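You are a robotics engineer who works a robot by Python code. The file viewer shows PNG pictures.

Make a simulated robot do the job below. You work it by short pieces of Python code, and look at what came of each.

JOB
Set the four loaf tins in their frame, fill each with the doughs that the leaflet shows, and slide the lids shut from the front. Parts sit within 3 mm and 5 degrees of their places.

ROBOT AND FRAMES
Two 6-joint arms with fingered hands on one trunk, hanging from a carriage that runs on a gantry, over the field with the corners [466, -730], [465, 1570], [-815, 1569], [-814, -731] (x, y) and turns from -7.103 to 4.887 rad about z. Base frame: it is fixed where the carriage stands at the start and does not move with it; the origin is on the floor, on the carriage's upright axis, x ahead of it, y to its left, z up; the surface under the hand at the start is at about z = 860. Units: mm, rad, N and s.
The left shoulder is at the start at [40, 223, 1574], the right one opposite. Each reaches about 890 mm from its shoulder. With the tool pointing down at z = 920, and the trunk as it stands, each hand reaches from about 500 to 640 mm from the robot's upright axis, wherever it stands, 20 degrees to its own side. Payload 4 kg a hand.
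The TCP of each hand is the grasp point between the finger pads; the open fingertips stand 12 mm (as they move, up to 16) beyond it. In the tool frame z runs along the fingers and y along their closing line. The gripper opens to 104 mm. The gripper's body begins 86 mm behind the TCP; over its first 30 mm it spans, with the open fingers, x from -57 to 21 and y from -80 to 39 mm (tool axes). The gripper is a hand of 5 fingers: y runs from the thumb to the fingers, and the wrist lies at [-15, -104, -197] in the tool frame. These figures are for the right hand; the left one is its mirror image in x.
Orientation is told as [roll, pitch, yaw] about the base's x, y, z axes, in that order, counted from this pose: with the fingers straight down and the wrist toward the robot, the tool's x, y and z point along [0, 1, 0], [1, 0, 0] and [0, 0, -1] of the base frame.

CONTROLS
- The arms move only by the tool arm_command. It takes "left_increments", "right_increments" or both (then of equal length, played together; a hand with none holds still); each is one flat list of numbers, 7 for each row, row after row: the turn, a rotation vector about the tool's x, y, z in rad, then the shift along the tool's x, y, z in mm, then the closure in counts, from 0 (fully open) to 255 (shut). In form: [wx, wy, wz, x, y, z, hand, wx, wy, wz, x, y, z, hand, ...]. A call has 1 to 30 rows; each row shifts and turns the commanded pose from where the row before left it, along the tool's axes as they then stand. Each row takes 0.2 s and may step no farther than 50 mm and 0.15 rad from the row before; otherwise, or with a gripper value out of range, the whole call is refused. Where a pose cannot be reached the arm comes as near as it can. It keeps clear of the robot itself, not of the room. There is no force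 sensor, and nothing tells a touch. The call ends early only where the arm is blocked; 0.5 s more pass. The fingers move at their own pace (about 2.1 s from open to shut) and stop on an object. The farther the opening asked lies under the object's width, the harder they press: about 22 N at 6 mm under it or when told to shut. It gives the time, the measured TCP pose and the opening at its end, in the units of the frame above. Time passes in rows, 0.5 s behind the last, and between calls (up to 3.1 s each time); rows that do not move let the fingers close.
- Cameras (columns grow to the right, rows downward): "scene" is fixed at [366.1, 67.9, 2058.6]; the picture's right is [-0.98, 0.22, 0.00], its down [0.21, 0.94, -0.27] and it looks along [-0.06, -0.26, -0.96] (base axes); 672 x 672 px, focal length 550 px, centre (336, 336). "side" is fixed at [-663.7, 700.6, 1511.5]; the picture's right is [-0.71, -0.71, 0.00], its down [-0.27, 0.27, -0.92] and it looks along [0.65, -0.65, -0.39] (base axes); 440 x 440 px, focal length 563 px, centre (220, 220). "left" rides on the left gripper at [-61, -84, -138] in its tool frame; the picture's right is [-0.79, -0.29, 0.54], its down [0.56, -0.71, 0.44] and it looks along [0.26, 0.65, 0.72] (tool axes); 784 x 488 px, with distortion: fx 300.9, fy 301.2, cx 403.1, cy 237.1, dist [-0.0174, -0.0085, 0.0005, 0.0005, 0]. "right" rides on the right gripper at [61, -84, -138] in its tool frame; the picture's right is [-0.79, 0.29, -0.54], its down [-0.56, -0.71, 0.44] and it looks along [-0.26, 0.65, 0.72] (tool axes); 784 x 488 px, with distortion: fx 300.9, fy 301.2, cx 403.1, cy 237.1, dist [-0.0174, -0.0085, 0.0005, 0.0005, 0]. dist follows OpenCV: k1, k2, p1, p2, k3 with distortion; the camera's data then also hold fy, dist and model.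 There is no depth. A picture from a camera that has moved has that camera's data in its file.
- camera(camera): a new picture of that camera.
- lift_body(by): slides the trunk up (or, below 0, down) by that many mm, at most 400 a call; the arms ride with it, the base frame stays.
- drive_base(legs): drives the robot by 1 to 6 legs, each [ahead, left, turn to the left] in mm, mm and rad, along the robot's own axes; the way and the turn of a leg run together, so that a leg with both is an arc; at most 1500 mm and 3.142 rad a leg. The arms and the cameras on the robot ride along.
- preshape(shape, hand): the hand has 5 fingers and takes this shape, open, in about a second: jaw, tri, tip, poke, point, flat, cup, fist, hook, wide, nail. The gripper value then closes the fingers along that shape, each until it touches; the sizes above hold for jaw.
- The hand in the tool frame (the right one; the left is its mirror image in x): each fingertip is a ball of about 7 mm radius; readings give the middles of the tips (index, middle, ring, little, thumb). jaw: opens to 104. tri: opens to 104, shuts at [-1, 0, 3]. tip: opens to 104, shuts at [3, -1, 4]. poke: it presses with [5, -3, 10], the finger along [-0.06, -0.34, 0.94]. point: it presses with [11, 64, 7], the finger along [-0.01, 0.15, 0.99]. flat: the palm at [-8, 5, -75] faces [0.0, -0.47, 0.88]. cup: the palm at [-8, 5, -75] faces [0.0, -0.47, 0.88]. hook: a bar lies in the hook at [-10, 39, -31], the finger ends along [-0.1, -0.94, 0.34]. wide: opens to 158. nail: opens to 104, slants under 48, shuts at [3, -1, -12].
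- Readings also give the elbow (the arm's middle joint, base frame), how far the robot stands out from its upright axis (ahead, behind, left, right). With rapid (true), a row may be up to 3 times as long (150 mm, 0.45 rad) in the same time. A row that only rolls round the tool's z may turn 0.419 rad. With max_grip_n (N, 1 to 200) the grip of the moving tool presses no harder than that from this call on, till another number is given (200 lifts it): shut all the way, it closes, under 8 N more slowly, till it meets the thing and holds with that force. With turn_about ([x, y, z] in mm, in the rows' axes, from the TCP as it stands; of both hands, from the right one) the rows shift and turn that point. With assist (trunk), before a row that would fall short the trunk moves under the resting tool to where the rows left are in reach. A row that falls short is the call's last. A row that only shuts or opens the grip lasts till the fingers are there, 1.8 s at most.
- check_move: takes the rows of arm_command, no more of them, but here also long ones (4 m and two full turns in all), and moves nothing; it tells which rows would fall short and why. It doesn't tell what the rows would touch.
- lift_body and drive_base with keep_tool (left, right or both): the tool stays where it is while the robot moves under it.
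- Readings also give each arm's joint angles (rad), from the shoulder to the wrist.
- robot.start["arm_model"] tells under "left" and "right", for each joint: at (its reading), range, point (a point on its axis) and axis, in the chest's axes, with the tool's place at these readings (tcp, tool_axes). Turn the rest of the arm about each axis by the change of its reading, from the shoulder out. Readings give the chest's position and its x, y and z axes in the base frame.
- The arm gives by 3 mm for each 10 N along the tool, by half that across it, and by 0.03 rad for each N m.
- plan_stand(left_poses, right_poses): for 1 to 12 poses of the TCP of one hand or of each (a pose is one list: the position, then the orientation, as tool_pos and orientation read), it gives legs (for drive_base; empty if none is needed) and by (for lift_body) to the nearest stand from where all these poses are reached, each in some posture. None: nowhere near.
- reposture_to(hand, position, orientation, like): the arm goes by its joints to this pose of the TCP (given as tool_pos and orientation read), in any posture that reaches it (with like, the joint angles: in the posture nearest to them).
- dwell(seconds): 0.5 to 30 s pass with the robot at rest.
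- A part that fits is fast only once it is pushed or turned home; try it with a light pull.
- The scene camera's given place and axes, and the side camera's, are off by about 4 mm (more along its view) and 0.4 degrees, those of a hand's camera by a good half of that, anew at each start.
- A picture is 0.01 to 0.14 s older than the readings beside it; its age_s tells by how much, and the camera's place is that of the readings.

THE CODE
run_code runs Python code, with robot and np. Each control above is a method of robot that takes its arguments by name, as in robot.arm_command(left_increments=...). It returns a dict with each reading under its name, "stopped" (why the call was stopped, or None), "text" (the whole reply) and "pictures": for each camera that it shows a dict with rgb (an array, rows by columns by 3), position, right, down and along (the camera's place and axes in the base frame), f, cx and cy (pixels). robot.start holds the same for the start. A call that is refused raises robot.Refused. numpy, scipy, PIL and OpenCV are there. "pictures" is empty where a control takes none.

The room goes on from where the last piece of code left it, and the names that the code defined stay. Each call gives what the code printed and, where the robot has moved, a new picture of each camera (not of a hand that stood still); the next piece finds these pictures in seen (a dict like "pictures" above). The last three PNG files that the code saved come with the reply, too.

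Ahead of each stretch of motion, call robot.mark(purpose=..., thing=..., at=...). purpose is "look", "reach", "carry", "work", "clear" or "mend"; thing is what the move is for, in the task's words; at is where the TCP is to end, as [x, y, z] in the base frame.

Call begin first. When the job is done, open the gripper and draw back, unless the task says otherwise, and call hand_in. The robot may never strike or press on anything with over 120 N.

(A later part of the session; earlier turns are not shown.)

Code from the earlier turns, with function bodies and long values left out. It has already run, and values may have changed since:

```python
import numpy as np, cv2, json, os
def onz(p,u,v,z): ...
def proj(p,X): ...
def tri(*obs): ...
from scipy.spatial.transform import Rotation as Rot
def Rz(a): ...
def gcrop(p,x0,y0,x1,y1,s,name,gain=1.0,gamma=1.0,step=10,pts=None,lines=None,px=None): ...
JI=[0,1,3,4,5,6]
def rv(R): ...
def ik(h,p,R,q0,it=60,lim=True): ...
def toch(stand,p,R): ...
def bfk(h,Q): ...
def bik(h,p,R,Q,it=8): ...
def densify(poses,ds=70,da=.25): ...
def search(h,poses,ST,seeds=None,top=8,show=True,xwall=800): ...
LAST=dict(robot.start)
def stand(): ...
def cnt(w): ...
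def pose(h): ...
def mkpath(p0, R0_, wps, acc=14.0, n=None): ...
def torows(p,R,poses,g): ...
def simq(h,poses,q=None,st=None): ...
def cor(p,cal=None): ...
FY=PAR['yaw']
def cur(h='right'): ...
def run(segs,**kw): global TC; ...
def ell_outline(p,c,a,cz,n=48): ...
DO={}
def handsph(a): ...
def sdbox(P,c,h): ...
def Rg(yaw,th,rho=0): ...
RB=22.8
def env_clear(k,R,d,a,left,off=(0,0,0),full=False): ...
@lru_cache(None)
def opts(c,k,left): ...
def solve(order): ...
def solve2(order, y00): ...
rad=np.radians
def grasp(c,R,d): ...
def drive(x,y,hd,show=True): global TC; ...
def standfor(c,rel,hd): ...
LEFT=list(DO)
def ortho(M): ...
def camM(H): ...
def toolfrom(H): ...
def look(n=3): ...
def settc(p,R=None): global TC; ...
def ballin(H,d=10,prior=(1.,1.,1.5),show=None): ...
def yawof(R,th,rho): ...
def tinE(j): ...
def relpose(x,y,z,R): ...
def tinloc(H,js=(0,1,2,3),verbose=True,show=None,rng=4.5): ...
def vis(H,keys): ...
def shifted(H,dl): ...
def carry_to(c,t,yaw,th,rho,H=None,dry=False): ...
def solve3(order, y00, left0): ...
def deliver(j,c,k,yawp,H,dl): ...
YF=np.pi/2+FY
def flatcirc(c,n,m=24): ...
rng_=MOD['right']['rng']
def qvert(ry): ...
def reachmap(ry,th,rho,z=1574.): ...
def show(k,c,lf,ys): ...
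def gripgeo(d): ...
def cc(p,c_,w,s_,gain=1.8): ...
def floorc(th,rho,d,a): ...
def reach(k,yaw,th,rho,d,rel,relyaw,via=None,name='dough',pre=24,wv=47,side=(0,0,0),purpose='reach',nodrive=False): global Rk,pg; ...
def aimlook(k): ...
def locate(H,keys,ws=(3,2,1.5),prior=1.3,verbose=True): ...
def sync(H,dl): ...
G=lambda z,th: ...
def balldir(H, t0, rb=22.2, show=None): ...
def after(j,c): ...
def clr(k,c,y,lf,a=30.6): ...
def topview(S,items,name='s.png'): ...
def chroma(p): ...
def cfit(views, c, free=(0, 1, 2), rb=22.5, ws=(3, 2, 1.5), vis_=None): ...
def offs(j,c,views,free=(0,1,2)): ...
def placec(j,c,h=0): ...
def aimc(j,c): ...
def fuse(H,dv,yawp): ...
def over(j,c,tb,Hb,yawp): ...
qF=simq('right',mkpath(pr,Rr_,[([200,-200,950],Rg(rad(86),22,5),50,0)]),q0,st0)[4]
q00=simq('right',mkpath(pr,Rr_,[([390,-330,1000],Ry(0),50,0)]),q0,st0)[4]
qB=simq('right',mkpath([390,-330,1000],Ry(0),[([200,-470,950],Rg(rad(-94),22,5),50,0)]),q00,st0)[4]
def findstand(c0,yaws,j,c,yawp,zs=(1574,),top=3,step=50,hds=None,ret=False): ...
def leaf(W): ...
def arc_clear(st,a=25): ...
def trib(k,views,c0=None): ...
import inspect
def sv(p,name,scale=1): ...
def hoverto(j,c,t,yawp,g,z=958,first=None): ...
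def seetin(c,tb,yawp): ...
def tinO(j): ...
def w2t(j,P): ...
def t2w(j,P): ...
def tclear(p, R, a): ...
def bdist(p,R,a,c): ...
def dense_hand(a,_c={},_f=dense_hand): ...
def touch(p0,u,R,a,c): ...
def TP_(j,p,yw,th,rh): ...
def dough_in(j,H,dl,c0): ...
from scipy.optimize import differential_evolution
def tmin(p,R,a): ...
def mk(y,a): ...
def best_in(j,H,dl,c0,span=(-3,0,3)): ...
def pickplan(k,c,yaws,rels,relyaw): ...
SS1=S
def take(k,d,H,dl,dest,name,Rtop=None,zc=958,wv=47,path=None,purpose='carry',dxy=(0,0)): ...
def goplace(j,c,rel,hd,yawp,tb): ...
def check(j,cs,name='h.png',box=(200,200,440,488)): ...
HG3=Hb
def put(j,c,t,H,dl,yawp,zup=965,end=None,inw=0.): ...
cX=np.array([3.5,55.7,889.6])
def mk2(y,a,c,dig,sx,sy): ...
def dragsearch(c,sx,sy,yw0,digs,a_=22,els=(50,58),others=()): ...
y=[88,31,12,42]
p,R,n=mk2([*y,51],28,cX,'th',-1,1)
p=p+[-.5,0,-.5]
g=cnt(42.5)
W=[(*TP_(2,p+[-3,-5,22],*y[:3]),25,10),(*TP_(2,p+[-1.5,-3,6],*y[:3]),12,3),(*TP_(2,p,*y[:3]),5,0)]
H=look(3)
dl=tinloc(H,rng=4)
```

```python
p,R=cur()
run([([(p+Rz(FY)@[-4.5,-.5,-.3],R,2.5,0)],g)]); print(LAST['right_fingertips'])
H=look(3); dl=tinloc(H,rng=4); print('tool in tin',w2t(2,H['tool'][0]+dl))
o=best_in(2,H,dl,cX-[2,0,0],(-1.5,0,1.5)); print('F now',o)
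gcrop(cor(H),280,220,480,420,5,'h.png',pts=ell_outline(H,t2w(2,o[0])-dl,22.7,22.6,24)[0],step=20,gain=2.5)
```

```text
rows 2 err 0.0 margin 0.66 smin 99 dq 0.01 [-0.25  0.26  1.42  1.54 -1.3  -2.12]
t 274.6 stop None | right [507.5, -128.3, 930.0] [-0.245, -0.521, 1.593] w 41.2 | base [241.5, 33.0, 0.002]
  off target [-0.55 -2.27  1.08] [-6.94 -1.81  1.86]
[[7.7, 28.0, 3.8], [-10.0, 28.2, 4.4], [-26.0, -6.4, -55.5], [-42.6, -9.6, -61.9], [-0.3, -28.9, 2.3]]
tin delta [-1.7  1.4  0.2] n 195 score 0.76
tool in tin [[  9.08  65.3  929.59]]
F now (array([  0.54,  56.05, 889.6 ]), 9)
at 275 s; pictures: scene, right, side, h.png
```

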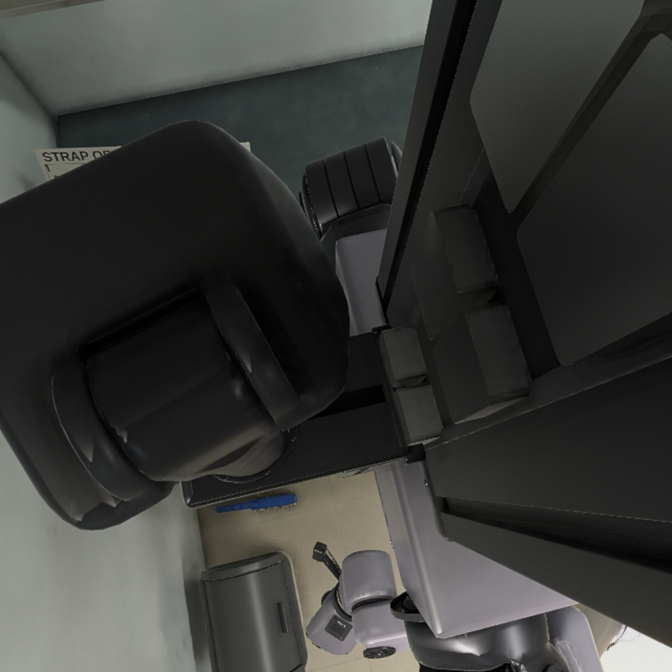

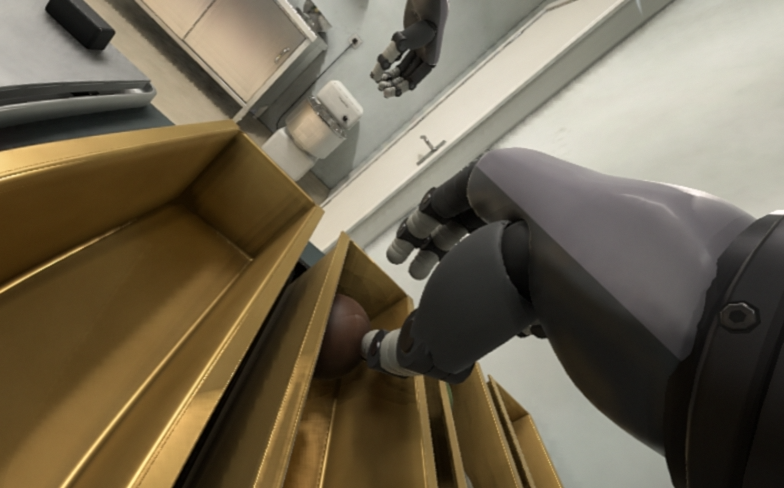

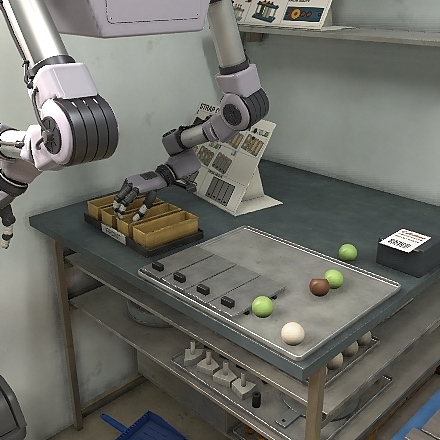

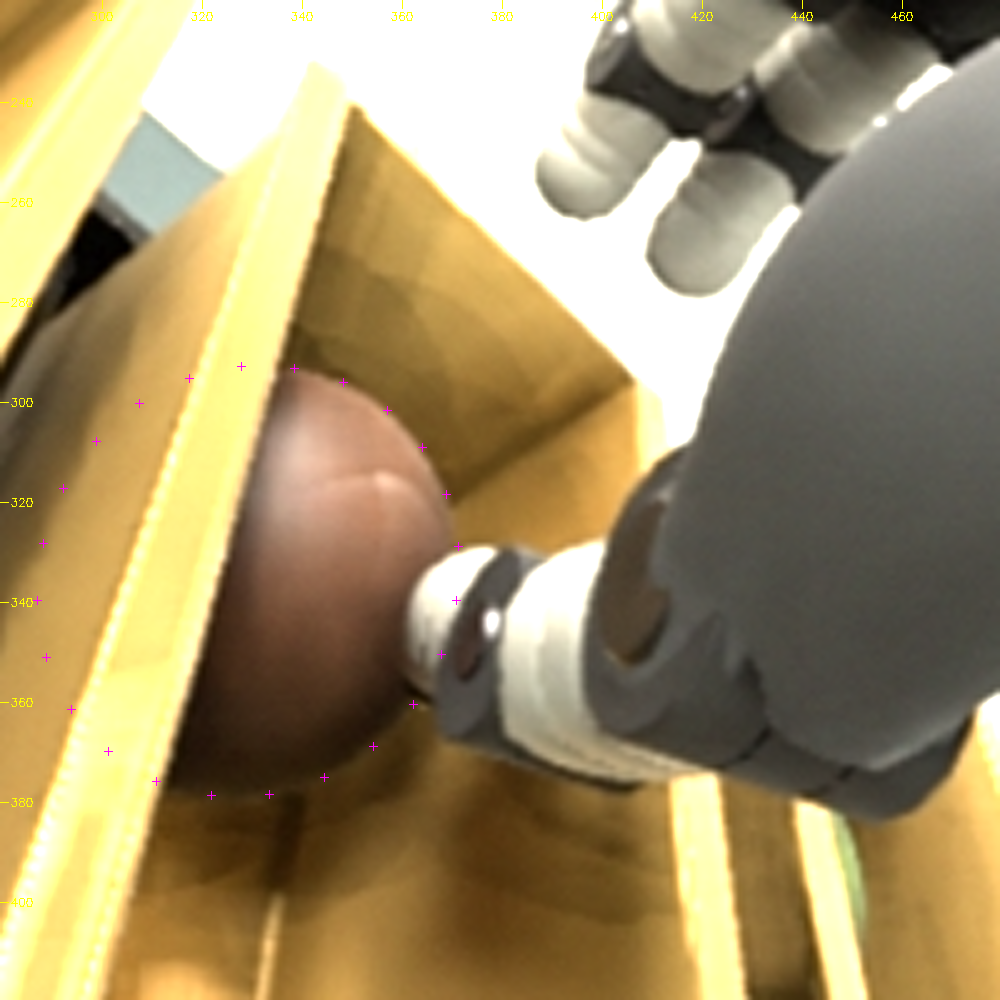

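```python
S_,nm_=dense_hand(30.6); ob=gripgeo(2)[1]
print('floor clearance under the dough centre (mm below centre that the hand reaches)')
ths=np.arange(-40,41,10); print('rho\\th',ths)
for rh in range(-80,91,10):
    row=[]
    for th_ in ths:
        R=Rg(0,th_,rh); z=((S_[:,:3]-ob)@R.T)[:,2]-S_[:,3]; row.append('%4.0f %-4s'%(-z.min(),nm_[z.argmin()][:3]))
    print(rh,' '.join(row))
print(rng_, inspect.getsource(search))
```

```text
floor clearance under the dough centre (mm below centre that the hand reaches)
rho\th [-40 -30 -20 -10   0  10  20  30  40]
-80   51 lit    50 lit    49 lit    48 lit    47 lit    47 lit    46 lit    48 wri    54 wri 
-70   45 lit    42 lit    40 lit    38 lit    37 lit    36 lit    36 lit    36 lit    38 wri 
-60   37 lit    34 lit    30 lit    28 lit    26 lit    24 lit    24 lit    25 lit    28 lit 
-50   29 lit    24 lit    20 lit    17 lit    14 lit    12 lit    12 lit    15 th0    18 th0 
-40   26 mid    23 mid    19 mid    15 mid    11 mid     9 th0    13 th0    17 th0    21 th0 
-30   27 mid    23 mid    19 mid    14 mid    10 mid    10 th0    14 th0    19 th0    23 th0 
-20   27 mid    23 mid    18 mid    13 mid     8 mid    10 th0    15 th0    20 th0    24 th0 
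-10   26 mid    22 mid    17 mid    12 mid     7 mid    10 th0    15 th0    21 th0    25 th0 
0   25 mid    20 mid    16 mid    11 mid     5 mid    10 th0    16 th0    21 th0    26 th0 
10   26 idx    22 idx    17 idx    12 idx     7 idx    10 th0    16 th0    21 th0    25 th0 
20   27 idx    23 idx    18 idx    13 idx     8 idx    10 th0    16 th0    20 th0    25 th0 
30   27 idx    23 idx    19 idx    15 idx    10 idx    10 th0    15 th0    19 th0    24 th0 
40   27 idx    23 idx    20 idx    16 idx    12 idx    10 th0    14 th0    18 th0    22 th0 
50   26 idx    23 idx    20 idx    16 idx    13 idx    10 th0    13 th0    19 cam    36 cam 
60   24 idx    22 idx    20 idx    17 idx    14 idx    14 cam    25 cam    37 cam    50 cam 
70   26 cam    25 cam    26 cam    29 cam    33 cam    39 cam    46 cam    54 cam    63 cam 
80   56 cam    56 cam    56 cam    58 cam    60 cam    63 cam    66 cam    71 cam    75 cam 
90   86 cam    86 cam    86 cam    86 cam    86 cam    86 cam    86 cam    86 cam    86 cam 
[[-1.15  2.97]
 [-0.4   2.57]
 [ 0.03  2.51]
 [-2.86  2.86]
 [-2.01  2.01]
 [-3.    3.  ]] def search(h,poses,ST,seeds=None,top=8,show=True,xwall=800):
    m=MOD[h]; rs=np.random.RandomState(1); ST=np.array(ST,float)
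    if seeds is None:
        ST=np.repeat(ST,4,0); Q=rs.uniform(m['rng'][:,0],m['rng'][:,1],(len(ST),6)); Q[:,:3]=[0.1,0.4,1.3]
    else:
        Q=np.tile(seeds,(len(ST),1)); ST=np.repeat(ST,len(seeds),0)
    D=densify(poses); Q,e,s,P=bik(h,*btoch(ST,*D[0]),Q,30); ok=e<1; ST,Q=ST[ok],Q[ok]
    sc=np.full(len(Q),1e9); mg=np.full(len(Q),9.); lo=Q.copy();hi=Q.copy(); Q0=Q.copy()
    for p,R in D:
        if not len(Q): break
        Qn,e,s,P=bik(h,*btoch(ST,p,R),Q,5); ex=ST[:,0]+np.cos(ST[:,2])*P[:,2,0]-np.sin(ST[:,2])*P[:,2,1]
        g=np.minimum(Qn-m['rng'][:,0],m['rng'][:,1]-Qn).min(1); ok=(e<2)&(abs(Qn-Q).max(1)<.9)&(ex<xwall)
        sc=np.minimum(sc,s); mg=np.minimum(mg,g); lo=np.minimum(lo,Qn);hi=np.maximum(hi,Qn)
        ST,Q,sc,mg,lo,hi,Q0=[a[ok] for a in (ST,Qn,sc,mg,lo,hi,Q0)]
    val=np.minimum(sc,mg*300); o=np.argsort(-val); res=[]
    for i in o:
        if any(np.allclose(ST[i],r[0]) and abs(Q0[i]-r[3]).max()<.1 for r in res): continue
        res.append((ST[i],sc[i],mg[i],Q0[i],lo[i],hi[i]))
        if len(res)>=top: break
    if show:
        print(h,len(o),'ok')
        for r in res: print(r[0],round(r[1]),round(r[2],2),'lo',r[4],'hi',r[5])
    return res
at 275 s; pictures: none, as the robot has not moved
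```

```python
N0=np.array([.32,-.35,.88]); N0/=np.linalg.norm(N0); hv=N0[:2]/np.linalg.norm(N0[:2])
# yaw such that tool z leans along hv at positive rho
best=max(np.arange(-180,180,1),key=lambda y:Rg(rad(y),0,60)[:2,2]@hv); print('yaw',best,Rg(rad(best),0,60).round(2))
def flipposes(c0,c1,yw,r1,t1,r2,t2,d=2):
    R1=Rg(rad(yw),t1,r1); R2=Rg(rad(yw),t2,r2); Rm=Rg(rad(yw),.5*(t1+t2),.5*(r1+r2))
    return [(grasp(c0,R1,d)-45*R1[:,2]+[0,0,15],R1),(grasp(c0,R1,d),R1),(grasp(c0+[0,0,30],R1,d),R1),(grasp(.5*(c0+c1)+[0,0,40],Rm,d),Rm),(grasp(c1+[0,0,20],R2,d),R2),(grasp(c1,R2,d),R2)],R2@R1.T
ST=[]
for hd in np.arange(-1.6,1.61,.2):
    for rx in range(150,551,50):
        for ry in range(-550,1,50):
            for z in (1474,1574):
                h_=rad(best)+hd; s=standfor(DO['B2'],(rx,ry),h_); ST.append((*s,z))
import time; t0=time.time()
for r1,t1,r2,t2 in [(63,-10,-58,10),(70,-10,-58,10),(76,-5,-58,10)]:
    Ps,Q=flipposes(DO['B2'],DO['B2']+[60,-20,7],best,r1,t1,r2,t2); print(r1,t1,r2,t2,'final tilt',np.degrees(np.arccos(-(Q@N0)[2])).round(1))
    res=search('right',Ps,ST,seeds=np.array([q00,qF,qB]),top=3); print(time.time()-t0)
```

```text
yaw 42 [[-0.33  0.74  0.58]
 [ 0.37  0.67 -0.64]
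 [-0.87  0.   -0.5 ]]
63 -10 -58 10 final tilt 30.8
right 180 ok
[-477.13  -95.6     0.53 1474.  ] 49 0.18 lo [-0.56 -0.22  0.85 -1.74 -1.23 -0.91] hi [-0.02  0.85  2.02  2.23 -0.55  0.7 ]
[-391.58    4.44    0.33 1474.  ] 46 0.27 lo [-0.72 -0.13  0.82 -1.91 -1.41 -0.97] hi [-0.    0.91  2.09  2.15 -0.47  0.89]
[-590.03 -397.76    0.93 1474.  ] 46 0.19 lo [-0.15 -0.21  0.7  -1.5  -1.25 -0.76] hi [ 0.25  0.64  1.68  2.19 -0.56  0.75]
8.264621019363403
70 -10 -58 10 final tilt 24.4
right 155 ok
[-477.13  -95.6     0.53 1474.  ] 49 0.19 lo [-0.56 -0.21  0.85 -1.92 -1.23 -0.91] hi [-0.02  0.85  2.02  2.23 -0.55  0.81]
[-535.2  -218.7     0.73 1474.  ] 53 0.16 lo [-0.43 -0.24  0.92 -1.77 -1.08 -0.85] hi [-0.05  0.78  1.93  2.3  -0.52  0.74]
[-422.49  -59.16    0.33 1474.  ] 48 0.16 lo [-0.57 -0.24  0.94 -2.17 -1.3  -0.84] hi [ 0.03  0.71  2.07  2.01 -0.48  0.91]
15.820006132125854
76 -5 -58 10 final tilt 18.6
right 129 ok
[-535.2  -218.7     0.73 1474.  ] 51 0.19 lo [-0.44 -0.21  0.92 -1.94 -1.09 -0.85] hi [-0.05  0.78  1.93  2.3  -0.49  0.85]
[-477.13  -95.6     0.53 1474.  ] 49 0.24 lo [-0.58 -0.16  0.85 -2.11 -1.23 -0.91] hi [-0.02  0.85  2.02  2.23 -0.51  0.96]
[-494.79 -164.07    0.53 1474.  ] 58 0.14 lo [-0.4  -0.26  0.96 -2.16 -1.12 -0.78] hi [ 0.02  0.67  1.97  2.07 -0.59  0.91]
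23.201061964035034
at 275 s; pictures: none, as the robot has not moved
```

```python
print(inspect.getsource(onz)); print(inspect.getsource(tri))
q=cor(SS1)
for uv in [(567,392),(447,41),(549,345),(506,205)]: print(uv,onz(q,*uv,862))
for z in (0,600,860,1200): print(z,[onz(q,*uv,z).round() for uv in [(597,122),(655,40),(640,125),(625,119),(650,300)]])
gcrop(q,420,0,672,420,3,'a.png',gain=1.3)
sv(HG3,'b.png',1.5)
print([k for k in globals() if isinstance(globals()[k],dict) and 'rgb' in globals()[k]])
```

```text
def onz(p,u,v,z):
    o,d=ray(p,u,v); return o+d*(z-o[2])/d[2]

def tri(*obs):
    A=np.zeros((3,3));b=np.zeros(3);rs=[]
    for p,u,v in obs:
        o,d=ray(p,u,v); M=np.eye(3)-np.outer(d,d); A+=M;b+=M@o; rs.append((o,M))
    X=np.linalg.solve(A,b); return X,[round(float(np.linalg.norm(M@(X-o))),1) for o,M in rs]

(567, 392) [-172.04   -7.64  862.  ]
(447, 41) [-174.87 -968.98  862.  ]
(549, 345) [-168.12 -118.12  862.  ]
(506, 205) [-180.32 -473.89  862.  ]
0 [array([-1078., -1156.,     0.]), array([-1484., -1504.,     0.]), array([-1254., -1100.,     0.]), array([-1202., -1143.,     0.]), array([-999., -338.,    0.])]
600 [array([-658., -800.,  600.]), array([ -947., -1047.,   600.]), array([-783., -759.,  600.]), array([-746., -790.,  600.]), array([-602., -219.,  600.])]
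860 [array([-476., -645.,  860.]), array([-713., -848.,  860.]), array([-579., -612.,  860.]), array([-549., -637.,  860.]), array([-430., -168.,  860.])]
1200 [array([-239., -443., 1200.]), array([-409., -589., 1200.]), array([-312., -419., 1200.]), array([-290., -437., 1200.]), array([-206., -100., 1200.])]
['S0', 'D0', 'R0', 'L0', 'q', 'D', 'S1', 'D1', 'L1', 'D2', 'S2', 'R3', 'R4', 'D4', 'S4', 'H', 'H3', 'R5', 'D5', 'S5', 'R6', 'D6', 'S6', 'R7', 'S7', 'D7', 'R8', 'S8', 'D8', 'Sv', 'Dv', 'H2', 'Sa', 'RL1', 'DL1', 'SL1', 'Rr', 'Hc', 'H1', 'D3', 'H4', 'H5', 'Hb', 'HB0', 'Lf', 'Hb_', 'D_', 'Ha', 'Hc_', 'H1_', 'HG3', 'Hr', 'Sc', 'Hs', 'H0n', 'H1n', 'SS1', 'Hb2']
at 275 s; pictures: a.png, b.png
```

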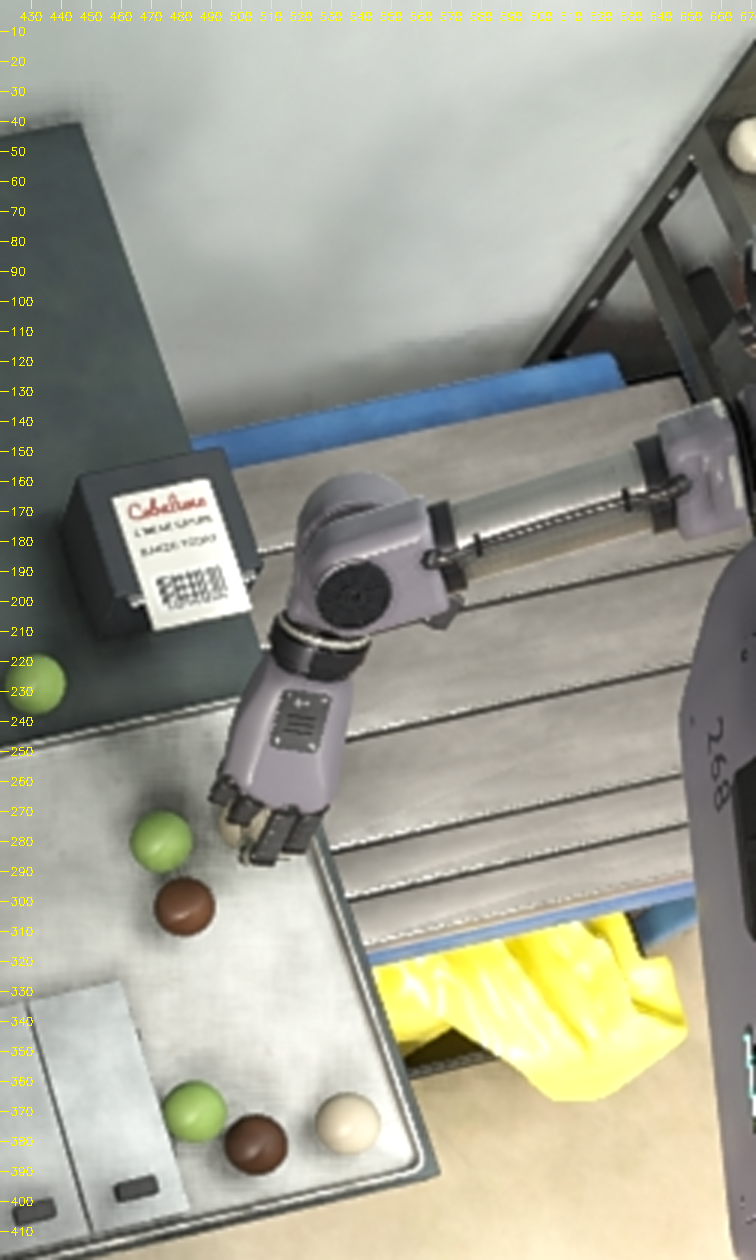

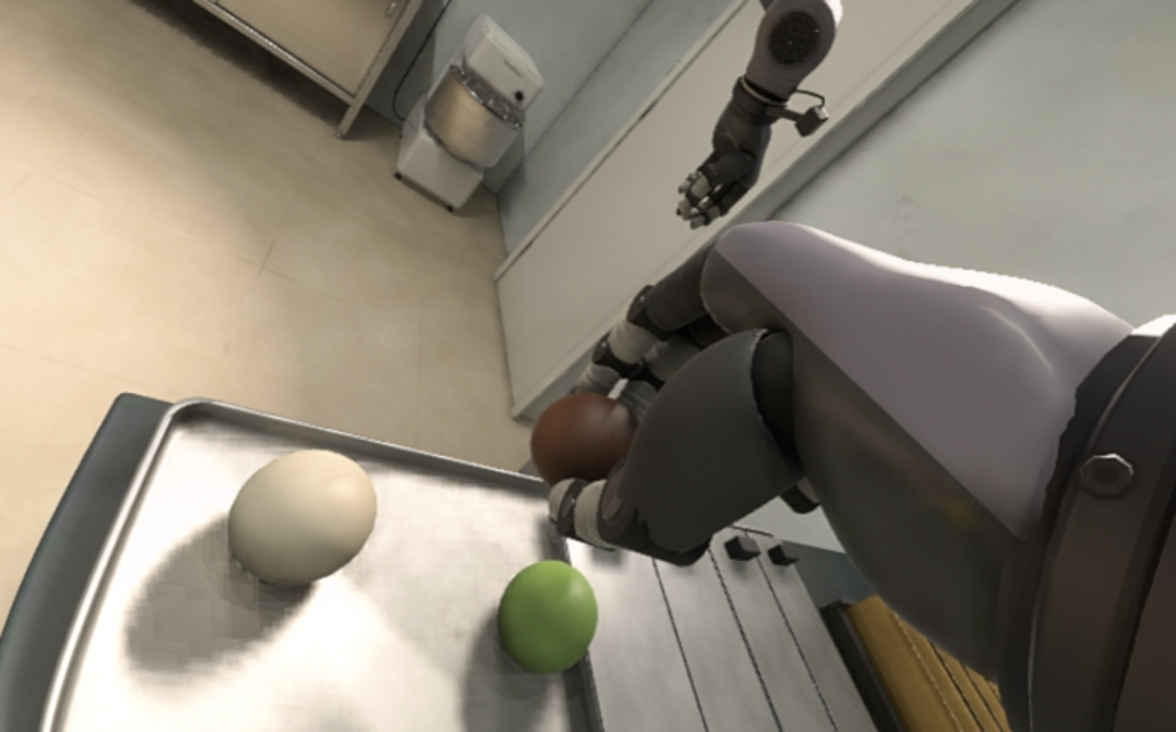

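```python
def envw(p,R,a,skip=(),full=False):
    S,nm=dense_hand(a); P=p+S[:,:3]@R.T; r=S[:,3]; o={}
    oth=[DO[j] for j in LEFT if j not in skip]
    if oth: o['ball']=np.min([np.linalg.norm(P-c,axis=1) for c in oth],0)-RB-r
    o['rim']=np.min([sdbox(P,c,h) for c,h in [([-156,-209,868],[2.5,192,6]),([88,-19,868],[245,2.5,6]),([88,-399,868],[245,2.5,6]),([327,-209,868],[2.5,192,6])]],0)-r
    o['floor']=np.minimum(sdbox(P,[85.5,-209,860],[241,190,5]),sdbox(P,[341,-490,842],[514,480,20]))-r
    o['lid']=np.minimum(sdbox(P,[170,-114,872],[155,90,7]),sdbox(P,[170,-48,886],[135,8,10]))-r
    o['box']=np.min([sdbox(P,[-105,-538,897],[60,56,37]),sdbox(P,[-104.5,-504,935],[40,58,2])],0)-r
    if full: return {q:(round(float(v.min()),1),nm[v.argmin()]) for q,v in o.items()}
    m=min(o,key=lambda q:o[q].min()); return round(float(o[m].min()),1),m,nm[o[m].argmin()]
for yw in (42,50):
  for r1,t1 in [(66,-10),(70,-8),(74,-5),(78,0)]:
    R1=Rg(rad(yw),t1,r1); p=grasp(DO['B2'],R1,2); f=envw(p,R1,30.6,('B2',),True)
    tl=[np.degrees(np.arccos(-(Rg(0,t2,r2)@R1.T@N0)[2])).round(0) for r2,t2 in [(-56,0),(-58,5),(-58,10),(-60,15)]]
    print(yw,r1,t1,'cam',(p+R1@[61,-84,-138]).round(),{k:f[k] for k in('ball','rim','floor')},tl)
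c1=np.array([40,-275,892.])
for r2,t2 in [(-56,0),(-58,5),(-58,10),(-60,15)]:
    R2=Rg(rad(45),t2,r2); print(r2,t2,envw(grasp(c1,R2,2),R2,30.6,('B2',),True))
```

```text
42 66 -10 cam [-197. -159.  893.] {'ball': (19.8, 'th0.0'), 'rim': (18.3, 'cam0.0'), 'floor': (3.4, 'idx0.0')} [np.float64(30.0), np.float64(28.0), np.float64(28.0), np.float64(26.0)]
42 70 -8 cam [-199. -164.  880.] {'ball': (18.9, 'th0.0'), 'rim': (17.3, 'cam0.0'), 'floor': (3.7, 'idx0.0')} [np.float64(26.0), np.float64(24.0), np.float64(24.0), np.float64(23.0)]
42 74 -5 cam [-202. -173.  868.] {'ball': (17.3, 'th0.0'), 'rim': (19.9, 'cam0.0'), 'floor': (4.1, 'idx0.0')} [np.float64(22.0), np.float64(20.0), np.float64(20.0), np.float64(19.0)]
42 78 0 cam [-206. -187.  855.] {'ball': (14.6, 'th0.0'), 'rim': (18.4, 'palm0.8'), 'floor': (4.5, 'idx0.0')} [np.float64(18.0), np.float64(16.0), np.float64(16.0), np.float64(15.0)]
50 66 -10 cam [-207. -182.  893.] {'ball': (15.5, 'th0.0'), 'rim': (27.9, 'cam0.0'), 'floor': (3.4, 'idx0.0')} [np.float64(29.0), np.float64(27.0), np.float64(27.0), np.float64(25.0)]
50 70 -8 cam [-209. -187.  880.] {'ball': (14.5, 'th0.0'), 'rim': (26.8, 'cam0.0'), 'floor': (3.7, 'idx0.0')} [np.float64(26.0), np.float64(23.0), np.float64(23.0), np.float64(21.0)]
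50 74 -5 cam [-211. -196.  868.] {'ball': (12.9, 'th0.0'), 'rim': (27.5, 'palm0.7'), 'floor': (4.1, 'idx0.0')} [np.float64(22.0), np.float64(20.0), np.float64(19.0), np.float64(17.0)]
50 78 0 cam [-213. -211.  855.] {'ball': (10.2, 'th0.0'), 'rim': (18.3, 'palm0.6'), 'floor': (4.5, 'idx0.0')} [np.float64(18.0), np.float64(16.0), np.float64(16.0), np.float64(14.0)]
-56 0 {'ball': (30.0, 'th0.0'), 'rim': (45.0, 'palm0.7'), 'floor': (6.0, 'lit2.0'), 'lid': (45.1, 'idx0.0'), 'box': (93.0, 'wrist1.0')}
-58 5 {'ball': (28.2, 'th0.0'), 'rim': (38.0, 'palm0.7'), 'floor': (4.5, 'lit2.0'), 'lid': (47.5, 'idx0.0'), 'box': (73.9, 'wrist1.0')}
-58 10 {'ball': (24.9, 'wrist0.4'), 'rim': (35.1, 'palm0.6'), 'floor': (5.1, 'lit2.0'), 'lid': (49.8, 'idx0.0'), 'box': (54.6, 'wrist1.0')}
-60 15 {'ball': (10.4, 'wrist0.4'), 'rim': (28.4, 'palm0.6'), 'floor': (3.0, 'lit2.0'), 'lid': (52.4, 'idx0.0'), 'box': (34.8, 'wrist1.0')}
at 275 s; pictures: none, as the robot has not moved
```

```python
def flipposes(c0,c1,yw,r1,t1,yw2,r2,t2,d=2):
    R1=Rg(rad(yw),t1,r1); R2=Rg(rad(yw2),t2,r2); Rm=Rg(rad(.5*(yw+yw2)),.5*(t1+t2),.5*(r1+r2)); Ra=Rg(rad(yw),t1,r1-6)
    return [(grasp(c0,R1,d)-40*R1[:,2]+[0,0,15],R1),(grasp(c0,R1,d),R1),(grasp(c0+[0,0,30],Ra,d),Ra),(grasp(.5*(c0+c1)+[0,0,40],Rm,d),Rm),(grasp(c1+[0,0,20],R2,d),R2),(grasp(c1,R2,d),R2)]
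ST=[(*standfor(DO['B2'],(rx,ry),hd),z) for hd in np.arange(-.3,1.31,.2) for rx in range(200,551,50) for ry in range(-500,-99,50) for z in (1574,1524)]
for c1,yw2 in [((40,-275,892),48),((40,-275,892),25),((40,-275,892),70),((60,-240+0,892),48)]:
    Ps=flipposes(DO['B2'],np.array(c1,float),48,74,-4,yw2,-58,5); print(c1,yw2)
    for z in (1574,1524):
        res=search('right',Ps,[s for s in ST if s[3]==z],seeds=np.array([q00,[-.3,.6,1.2,-1.8,-.8,.8]]),top=2)
```

```text
(40, -275, 892) 48
right 8 ok
[-361.05 -245.86    0.9  1574.  ] 35 0.09 lo [-0.7  -0.31  0.35 -2.13 -1.42 -1.23] hi [-0.12  0.58  1.79  2.4  -0.37  1.41]
[-322.71 -220.48    0.7  1574.  ] 23 0.06 lo [-0.69 -0.34  0.26 -2.35 -1.45 -1.12] hi [-0.13  0.48  1.85  2.12 -0.3   1.46]
right 58 ok
[-387.13 -143.99    0.7  1524.  ] 41 0.17 lo [-0.77 -0.23  0.81 -2.27 -1.24 -1.07] hi [-0.18  0.77  1.97  2.29 -0.41  1.22]
[-462.38 -293.12    0.9  1524.  ] 44 0.14 lo [-0.52 -0.27  0.77 -2.02 -1.22 -0.98] hi [-0.07  0.69  1.85  2.29 -0.47  1.07]
(40, -275, 892) 25
right 14 ok
[-356.18 -188.94    0.5  1574.  ] 38 0.11 lo [-0.57 -0.29  0.43 -2.51 -1.26 -1.05] hi [-0.15  0.43  1.77  2.18 -0.34  1.4 ]
[-380.15 -145.06    0.5  1574.  ] 30 0.19 lo [-0.57 -0.21  0.59 -2.47 -1.15 -1.14] hi [-0.03  0.51  1.76  2.23 -0.33  1.4 ]
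right 74 ok
[-467.91 -193.      0.5  1524.  ] 50 0.15 lo [-0.38 -0.25  0.85 -2.36 -0.94 -0.81] hi [ 0.03  0.51  1.78  2.04 -0.48  1.14]
[-501.86 -240.62    0.7  1524.  ] 46 0.18 lo [-0.35 -0.22  0.78 -2.13 -1.04 -0.88] hi [-0.05  0.6   1.75  2.29 -0.48  1.08]
(40, -275, 892) 70
right 0 ok
right 28 ok
[-421.66 -331.32    1.1  1524.  ] 38 0.1 lo [-0.69 -0.3   0.71 -1.9  -1.38 -1.08] hi [-0.1   0.76  1.92  2.27 -0.45  1.09]
[-354.92 -182.23    0.7  1524.  ] 31 0.08 lo [-0.76 -0.32  0.82 -2.35 -1.46 -1.05] hi [-0.02  0.66  2.04  1.92 -0.34  1.22]
(60, -240, 892) 48
right 8 ok
[-361.05 -245.86    0.9  1574.  ] 35 0.09 lo [-0.64 -0.31  0.35 -2.13 -1.42 -1.18] hi [-0.12  0.55  1.78  2.32 -0.42  1.41]
[-322.71 -220.48    0.7  1574.  ] 23 0.06 lo [-0.65 -0.34  0.26 -2.35 -1.45 -1.07] hi [-0.1   0.45  1.82  2.04 -0.33  1.46]
right 52 ok
[-387.13 -143.99    0.7  1524.  ] 43 0.17 lo [-0.72 -0.23  0.82 -2.27 -1.21 -1.01] hi [-0.11  0.72  1.97  2.21 -0.44  1.22]
[-467.02 -420.44    1.1  1524.  ] 40 0.13 lo [-0.34 -0.27  0.37 -1.81 -1.42 -0.9 ] hi [ 0.18  0.6   1.72  2.28 -0.47  1.14]
at 275 s; pictures: none, as the robot has not moved
```

```python
def fl2(y,z=1574):
    rx,ry,hd,cx,cy,yw2,ywm,thm,zm=y; c0=DO['B2']; c1=np.array([cx,cy,892.]); d=2
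    R1=Rg(rad(48),-4,74); R2=Rg(rad(yw2),5,-58); Rm=Rg(rad(ywm),thm,8); Ra=Rg(rad(48),-4,68)
    Ps=[(grasp(c0,R1,d)-35*R1[:,2]+[0,0,12],R1),(grasp(c0,R1,d),R1),(grasp(c0+[0,0,28],Ra,d),Ra),(grasp(.5*(c0+c1)+[0,0,zm],Rm,d),Rm),(grasp(c1+[0,0,18],R2,d),R2),(grasp(c1,R2,d),R2)]
    return Ps,(*standfor(c0,(rx,ry),hd),z)
def evalflip(Y,z=1574):
    n=len(Y); A=[fl2(y,z) for y in Y]; ST=np.array([a[1] for a in A]); from scipy.spatial.transform import Slerp
    K=[2,2,7,7,1]; PP=[];RR=[]
    for Ps,_ in A:
        pp=[Ps[0][0]];rr=[Ps[0][1]]
        for (a,Ra),(b,Rb),k in zip(Ps[:-1],Ps[1:],K):
            w=rv(Ra.T@Rb); f=np.arange(1,k+1)/k; pp+=list(a+np.outer(f,b-a)); rr+=list(Ra@Rot.from_rotvec(np.outer(f,w)).as_matrix())
        PP.append(pp);RR.append(rr)
    PP=np.array(PP);RR=np.array(RR); Q=np.tile([-.3,.4,1.2,-2.,-.8,1.],(n,1)); sc=np.full(n,1e3); mg=np.full(n,9.); q2=np.full(n,9.); er=np.zeros(n); dq=np.zeros(n); Qs=[]
    for i in range(PP.shape[1]):
        tt=[toch(tuple(s),p,R) for s,p,R in zip(ST,PP[:,i],RR[:,i])]
        Qn,e,s,P=bik('right',np.array([t[0] for t in tt]),np.array([t[1] for t in tt]),Q,30 if i==0 else 7)
        if i: dq=np.maximum(dq,abs(Qn-Q).max(1))
        Q=Qn; Qs.append(Q); sc=np.minimum(sc,s); mg=np.minimum(mg,np.minimum(Q-rng_[:,0],rng_[:,1]-Q).min(1)); q2=np.minimum(q2,Q[:,1]); er=np.maximum(er,e)
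    return np.minimum(np.minimum(sc,mg*250),(q2+.3)*250)-5*np.maximum(er-.5,0)-30*np.maximum(dq-.5,0),sc,mg,q2,dq,np.array(Qs)
lo=np.array([200,-550,-.4,20,-330,-20,-20,-25,35]); hi=np.array([550,-100,1.3,150,-250,80,90,30,70]); rs=np.random.RandomState(0); BEST={}
for z in (1574,1500):
    Y=rs.uniform(lo,hi,(500,9))
    for it in range(7):
        v=evalflip(Y,z); o=np.argsort(-v[0])[:25]; E=Y[o]; b=o[0]
        if it==6: print(z,Y[b].round(2),[np.round(x[b],2) for x in v[:5]],v[5][[0,2,11,19],b].round(2)); BEST[z]=Y[b].copy()
        Y=np.clip(np.vstack([E,E[rs.randint(0,25,225)]+rs.randn(225,9)*E.std(0)*.7]),lo,hi)
```

```text
1574 [ 260.83 -274.14    0.3    20.   -275.57    5.06   13.07  -11.46   43.02] [np.float64(38.78), np.float64(42.84), np.float64(0.23), np.float64(-0.14), np.float64(0.56)] [[-0.43 -0.09  0.89 -2.63 -0.95  1.42]
 [-0.33 -0.03  0.73 -2.62 -0.99  1.5 ]
 [-0.41 -0.02  1.73 -0.22 -0.88  0.13]
 [-0.13  0.47  0.76  2.37 -0.92 -1.13]]
1500 [ 350.79 -346.6     0.51   31.95 -269.3    11.71   58.46  -24.81   54.94] [np.float64(56.0), np.float64(56.0), np.float64(0.33), np.float64(-0.07), np.float64(0.47)] [[-0.36 -0.07  1.19 -2.16 -0.77  1.  ]
 [-0.3   0.    1.07 -2.16 -0.78  1.08]
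 [-0.07  0.25  1.76  0.23 -1.43 -0.48]
 [-0.08  0.62  0.95  2.31 -0.78 -0.8 ]]
at 275 s; pictures: none, as the robot has not moved
```

```python
yb=BEST[1574]; Ps,stF=fl2(yb); print(np.round(stF,2))
def asif(st,p,R):  # the pose that stands to the present stand as (p,R) does to st
    s=stand(); Q=Rz(s[2]-st[2]); return Q@(np.array(p)-[st[0],st[1],0])+[s[0],s[1],0],Q@R
p0,R0_=cur(); upP=(t2w(2,[0,35,975]),Rg(YF,5,3))
R1=Ps[1][1]; c0=DO['B2']
app=[(grasp(c0+[-5,10,105],Rg(rad(35),-8,10),2),Rg(rad(35),-8,10)),(grasp(c0+[-25,25,60],Rg(rad(44),-6,55),2),Rg(rad(44),-6,55))]
W=[(*upP,40,0)]+[(*asif(stF,*P_),45,40) for P_ in app]+[(*asif(stF,*P_),40,0) for P_ in Ps]
PP=mkpath(p0,R0_,W); print(len(PP),simq('right',PP))
key=densify([(p0,R0_)]+[w[:2] for w in W],150,.35)[1:]; print(len(key))
rows=torows(p0,R0_,key,cnt(42.5)); print(robot.check_move(right_increments=np.array(rows)[:30].ravel().tolist())['text'][:700])
Wd=[(*P_,45,40) for P_ in app[1:]]+[(*P_,40,0) for P_ in Ps]
print([envw(p,R,30.6,('B2',))[0] for p,R in mkpath(*app[0],Wd)])
```

```text
[-371.3   -60.14    0.3  1574.  ]
47 (np.float64(0.0392792274885772), np.float64(0.11857902033930778), np.float64(33.90504078181088), np.float64(0.6315069397596155), array([-0.13,  0.47,  0.75,  2.37, -0.93, -1.14]))
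21
right hand would fall short: row 7, 8, 9, 10, 11, 12, 13, 14, 15 (row 7: the arm would meet the robot's body; short by 12.0 mm and 0.175 rad; another posture of the arm reaches the last pose; with assist the robot looks for a place from which the rows are in reach)
right fingertips at the last pose, as now bent (base frame): [[578.0, -293.0, 901.0], [576.0, -302.0, 886.0], [525.0, -349.0, 903.0], [520.0, -361.0, 892.0], [522.0, -281.0, 892.0]]
[97.9, 94.7, 90.0, 85.3, 81.3, 74.9, 65.9, 54.1, 40.6, 27.1, 6.3, 24.2, 24.1, 24.3, 24.8, 25.6, 26.8, 28.2, 30.0, 32.1, 34.5, 37.1, 35.4, 31.9, 28.6, 25.7, 23.1, 20.8, 19.0, 17.5, 15.6, 13.4, -3.4, -13.1]
at 275 s; pictures: scene, side
```

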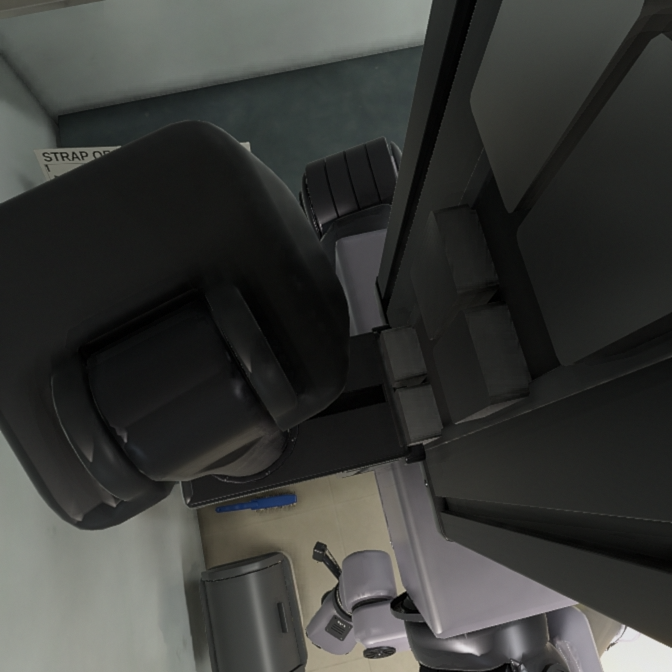

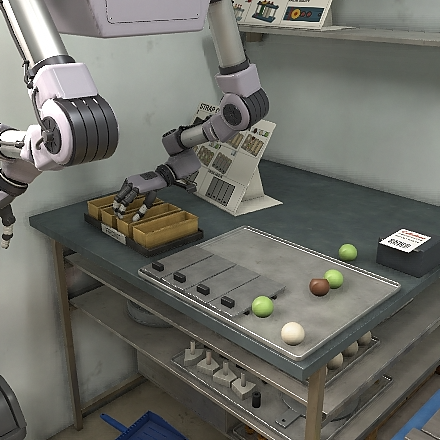

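```python
def qtrace(key,q=None,st=None):
    q=np.array(LAST['right_joint angles'])[JI] if q is None else q; st=st or stand(); out=[]; a=cur()
    for b in key:
        for p,R in densify([a,b],30,.1)[1:]: q,e=ik('right',*toch(st,p,R),q,it=20)
        out.append(q); a=b
    return np.array(out)
Qk=qtrace(key)
for i,q_ in enumerate(Qk): print(i+1,q_.round(2), bfk('right',q_[None])[2][0,2].round())
```

```text
1 [-0.35  0.23  1.72  1.22 -1.29 -1.78] [ -46. -303. -325.]
2 [-0.38  0.15  1.91  0.87 -1.42 -1.54] [ -57. -275. -328.]
3 [-0.47  0.15  2.    0.74 -1.23 -1.28] [ -87. -273. -317.]
4 [-0.54  0.09  2.05  0.53 -1.08 -1.01] [-110. -254. -310.]
5 [-0.57 -0.    2.06  0.26 -0.98 -0.73] [-121. -223. -305.]
6 [-0.58 -0.09  2.04 -0.05 -0.93 -0.41] [-121. -191. -304.]
7 [-0.63 -0.26  1.89 -0.42 -0.59 -0.44] [-131. -134. -286.]
8 [-0.67 -0.22  1.6  -1.4  -0.32  0.42] [-144. -149. -283.]
9 [-0.63 -0.15  1.4  -2.19 -0.49  1.11] [-137. -173. -292.]
10 [-0.42 -0.09  0.89 -2.63 -0.96  1.43] [ -74. -192. -325.]
11 [-0.32 -0.03  0.73 -2.63 -0.99  1.5 ] [ -41. -212. -336.]
12 [-0.48 -0.03  1.08 -2.53 -0.73  1.42] [ -93. -213. -319.]
13 [-0.53 -0.06  1.27 -2.11 -0.51  1.23] [-107. -204. -312.]
14 [-0.52 -0.11  1.42 -1.41 -0.43  0.71] [-104. -184. -311.]
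15 [-0.47 -0.13  1.61 -0.66 -0.61  0.18] [ -88. -178. -317.]
16 [-0.41 -0.02  1.72 -0.22 -0.88  0.13] [ -70. -215. -327.]
17 [-0.45  0.16  1.74  0.21 -0.74  0.17] [ -82. -278. -318.]
18 [-0.47  0.33  1.66  0.76 -0.54  0.04] [ -81. -333. -304.]
19 [-0.41  0.48  1.45  1.68 -0.48 -0.52] [ -55. -381. -292.]
20 [-0.22  0.5   0.94  2.37 -0.84 -1.05] [   3. -387. -302.]
21 [-0.13  0.47  0.75  2.37 -0.93 -1.14] [  32. -378. -308.]
at 275 s; pictures: none, as the robot has not moved
```

```python
def envpen(Y):
    out=[]
    for y in Y:
        Ps,_=fl2(y); R2=Ps[-1][1]; m=min(envw(*Ps[-1],31,('B2',),True)[k][0] for k in ('ball',)); out.append(max(0,14-m))
    return np.array(out)
lo=np.array([200,-600,-.4,10,-330,-20,-20,-25,35]); hi=np.array([550,-100,1.3,150,-250,80,90,30,70])
for z in (1574,1500):
    Y=rs.uniform(lo,hi,(400,9))
    for it in range(8):
        v=evalflip(Y,z); val=np.minimum(v[0],(v[3]+.16)*250)-2*envpen(Y); o=np.argsort(-val)[:25]; E=Y[o]; b=o[0]
        if it==7: print(z,round(val[b]),Y[b].round(2),[float(np.round(x[b],2)) for x in v[:5]],v[5][[0,2,11,19],b].round(2),np.round(fl2(Y[b],z)[1],2)); BEST[z]=Y[b].copy()
        Y=np.clip(np.vstack([E,E[rs.randint(0,25,175)]+rs.randn(175,9)*E.std(0)*.7]),lo,hi)
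```

```text
1574 31 [ 227.38 -332.07    0.28   48.7  -259.69   -7.56   22.01  -23.99   61.78] [33.08, 38.45, 0.24, -0.04, 0.68] [[-0.51  0.03  0.95 -2.62 -0.94  1.52]
 [-0.41  0.08  0.79 -2.62 -0.97  1.6 ]
 [-0.36  0.17  1.78  0.03 -1.19 -0.05]
 [-0.15  0.51  0.67  2.6  -0.89 -1.21]] [-351.96   10.78    0.28 1574.  ]
1500 49 [ 263.62 -373.96    0.31   62.66 -259.16    7.97    6.95  -18.88   62.68] [48.8, 49.37, 0.44, 0.04, 0.52] [[-0.63  0.1   1.35 -2.37 -0.71  1.3 ]
 [-0.56  0.16  1.23 -2.37 -0.72  1.38]
 [-0.33  0.35  1.94  0.1  -1.34  0.32]
 [-0.08  0.67  0.83  2.34 -0.98 -0.89]] [-407.21   29.55    0.31 1500.  ]
at 275 s; pictures: none, as the robot has not moved
```

```python
yb=BEST[1500]; Ps,stF=fl2(yb,1500); DZ=np.array([0,0,74.])
def asif2(P_): p,R=asif(stF,*P_); return p+DZ,R
Rm1=Rg(rad(25),-12,12); Rm2=Rg(rad(38),-10,50)
app=[(grasp(c0+[10,-15,55],Rm1,2),Rm1),(grasp(c0+[-15,15,50],Rm2,2),Rm2)]
pre=(grasp(c0,R1,2)-35*R1[:,2]+[0,0,22],R1)
W=[(*upP,40,0)]+[(*asif2(P_),45,40) for P_ in app]+[(*asif2(P_),40,0) for P_ in [pre]+Ps[1:]]
key=densify([(p0,R0_)]+[w[:2] for w in W],150,.3)[1:]; print(len(key)); Qk=qtrace(key); print(Qk[:,1].round(2),Qk[:,4].round(2),Qk[:,3].round(2))
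rows=torows(p0,R0_,key,cnt(42.5)); print(robot.check_move(right_increments=np.array(rows)[:30].ravel().tolist())['text'][:400])
print([envw(p,R,30.6,('B2',)) for p,R in densify([pre]+Ps[1:],30,.3)])
```

```text
25
[ 0.23  0.15  0.24  0.29  0.32  0.34  0.37  0.15 -0.01 -0.05  0.05  0.1   0.16  0.19  0.12  0.04  0.08  0.19  0.35  0.54  0.68  0.76  0.78  0.71  0.67] [-1.29 -1.42 -1.22 -1.07 -0.97 -0.95 -1.01 -0.9  -0.69 -0.54 -0.54 -0.7  -0.72 -0.57 -0.48 -0.59 -0.87 -1.15 -1.33 -1.07 -0.77 -0.55 -0.59 -0.92 -0.99] [ 1.22  0.87  0.82  0.69  0.49  0.26  0.07 -0.29 -0.68 -1.25 -1.89 -2.34 -2.37 -2.17 -1.62 -0.95 -0.52 -0.21  0.1   0.41  0.73  1.24  1.98  2.36  2.33]
every row is in reach
right fingertips at the last pose, as now bent (base frame): [[626.0, -389.0, 975.0], [625.0, -398.0, 960.0], [576.0, -447.0, 977.0], [571.0, -460.0, 966.0], [570.0, -380.0, 966.0]]
[(35.9, 'floor', 'idx0.0'), (20.0, 'floor', 'idx0.0'), (4.2, 'floor', 'idx0.0'), (24.2, 'ball', 'th0.0'), (27.5, 'ball', 'th0.0'), (33.8, 'ball', 'th0.0'), (42.7, 'ball', 'th0.0'), (53.9, 'ball', 'th0.0'), (65.8, 'lid', 'idx0.0'), (59.3, 'ball', 'th0.0'), (54.0, 'ball', 'th0.0'), (47.5, 'floor', 'mid0.0'), (40.0, 'floor', 'mid0.0'), (14.8, 'box', 'wrist1.0'), (-0.9, 'box', 'wrist1.0')]
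at 275 s; pictures: scene, side
```

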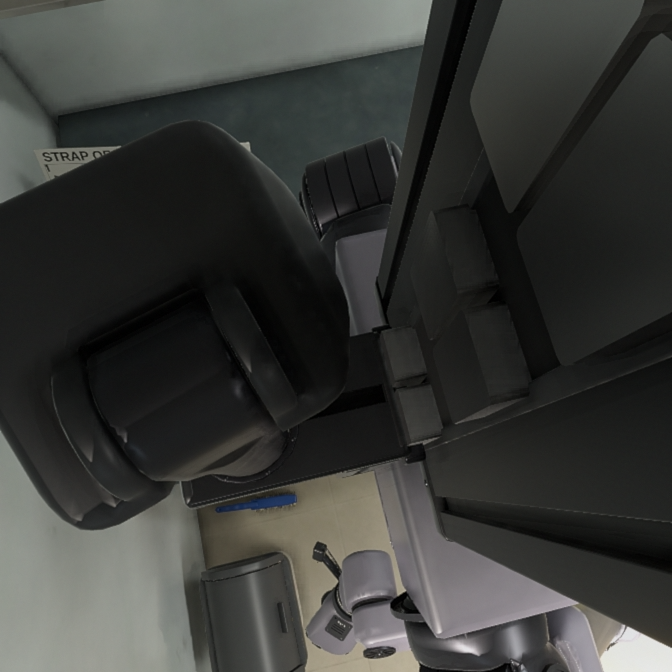

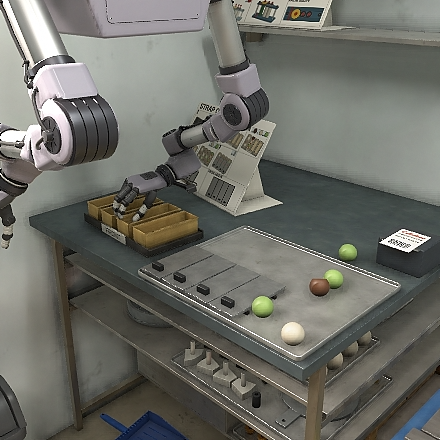

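```python
Y=[]
for yw2 in (20,30,40):
    for cx,cy in ((50,-262),(65,-262),(40,-275)):
        y=yb.copy(); y[3:7]=[cx,cy,yw2,20]; Y.append(y)
v=evalflip(np.array(Y),1500)
for i,y in enumerate(Y):
    f=envw(*fl2(y,1500)[0][-1],31,('B2',),True); print(y[3:6],[float(np.round(x[i],2)) for x in v[1:5]],{k:f[k] for k in('ball','box','lid','rim')})
```

```text
[  50. -262.   20.] [16.92, 0.46, 0.06, 0.5] {'ball': (21.8, 'wrist0.5'), 'box': (9.2, 'wrist1.0'), 'lid': (45.2, 'idx0.0'), 'rim': (38.8, 'palm0.7')}
[  65. -262.   20.] [18.18, 0.14, 0.06, 0.51] {'ball': (21.6, 'wrist0.6'), 'box': (19.3, 'wrist1.0'), 'lid': (45.2, 'idx0.0'), 'rim': (38.8, 'palm0.7')}
[  40. -275.   20.] [8.68, 0.39, 0.07, 0.51] {'ball': (19.9, 'wrist0.2'), 'box': (1.2, 'wrist1.0'), 'lid': (57.1, 'idx0.0'), 'rim': (28.8, 'lit3.0')}
[  50. -262.   30.] [4.62, 0.28, 0.06, 0.73] {'ball': (23.2, 'wrist0.6'), 'box': (34.6, 'wrist1.0'), 'lid': (41.1, 'idx0.0'), 'rim': (38.9, 'palm0.7')}
[  65. -262.   30.] [2.43, 0.3, 0.06, 0.51] {'ball': (27.6, 'wrist0.6'), 'box': (47.4, 'wrist1.0'), 'lid': (41.1, 'idx0.0'), 'rim': (38.9, 'palm0.7')}
[  40. -275.   30.] [18.8, 0.1, 0.07, 0.9] {'ball': (19.8, 'wrist0.3'), 'box': (25.7, 'wrist1.0'), 'lid': (52.8, 'idx0.0'), 'rim': (36.6, 'palm0.5')}
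[  50. -262.   40.] [13.55, 0.06, 0.06, 0.5] {'ball': (34.8, 'wrist0.6'), 'box': (66.8, 'wrist1.0'), 'lid': (37.5, 'idx0.0'), 'rim': (39.5, 'palm0.8')}
[  65. -262.   40.] [6.97, 0.0, 0.06, 0.51] {'ball': (43.0, 'wrist0.7'), 'box': (80.6, 'wrist1.0'), 'lid': (37.5, 'idx0.0'), 'rim': (39.5, 'palm0.8')}
[  40. -275.   40.] [12.99, 0.05, 0.07, 0.51] {'ball': (26.2, 'th0.0'), 'box': (57.2, 'wrist1.0'), 'lid': (49.0, 'idx0.0'), 'rim': (37.4, 'palm0.6')}
at 275 s; pictures: none, as the robot has not moved
```

```python
def envpen(Y):
    out=[]
    for y in Y:
        Ps,_=fl2(y); f=envw(*Ps[-1],31,('B2',),True); out.append(max(0,18-f['ball'][0])+.5*max(0,35-f['box'][0]))
    return np.array(out)
lo=np.array([200,-600,-.4,10,-330,-20,-20,-25,35]); hi=np.array([550,-100,1.3,170,-255,80,90,30,70])
for z in (1500,1440):
    Y=rs.uniform(lo,hi,(400,9))
    for it in range(8):
        v=evalflip(Y,z); val=np.minimum(v[0],(v[3]+.2)*250)-2*envpen(Y); o=np.argsort(-val)[:25]; E=Y[o]; b=o[0]
        if it==7: print(z,round(val[b]),Y[b].round(2),[float(np.round(x[b],2)) for x in v[:5]],v[5][[0,2,11,19],b].round(2),np.round(fl2(Y[b],z)[1],2)); BEST[z]=Y[b].copy()
        Y=np.clip(np.vstack([E,E[rs.randint(0,25,175)]+rs.randn(175,9)*E.std(0)*.7]),lo,hi)
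```

```text
1500 42 [ 230.1  -319.07    0.23  136.1  -257.47    7.41   -1.37    3.03   67.69] [42.23, 43.16, 0.29, -0.03, 0.53] [[-0.72  0.02  1.38 -2.58 -0.74  1.4 ]
 [-0.64  0.09  1.27 -2.55 -0.75  1.44]
 [-0.52  0.09  2.   -0.31 -0.86  0.4 ]
 [-0.    0.59  0.9   2.14 -0.95 -0.79]] [-337.63   13.67    0.23 1500.  ]
1440 55 [ 287.97 -376.19    0.42  115.64 -255.66   12.2    44.22  -25.     42.01] [54.67, 54.67, 0.42, 0.02, 0.49] [[-0.65  0.03  1.57 -2.09 -0.65  0.96]
 [-0.59  0.11  1.46 -2.07 -0.67  1.03]
 [-0.14  0.44  1.91  0.35 -1.51 -0.22]
 [-0.03  0.75  0.98  2.25 -0.89 -0.65]] [-458.02  -19.98    0.42 1440.  ]
at 275 s; pictures: none, as the robot has not moved
```

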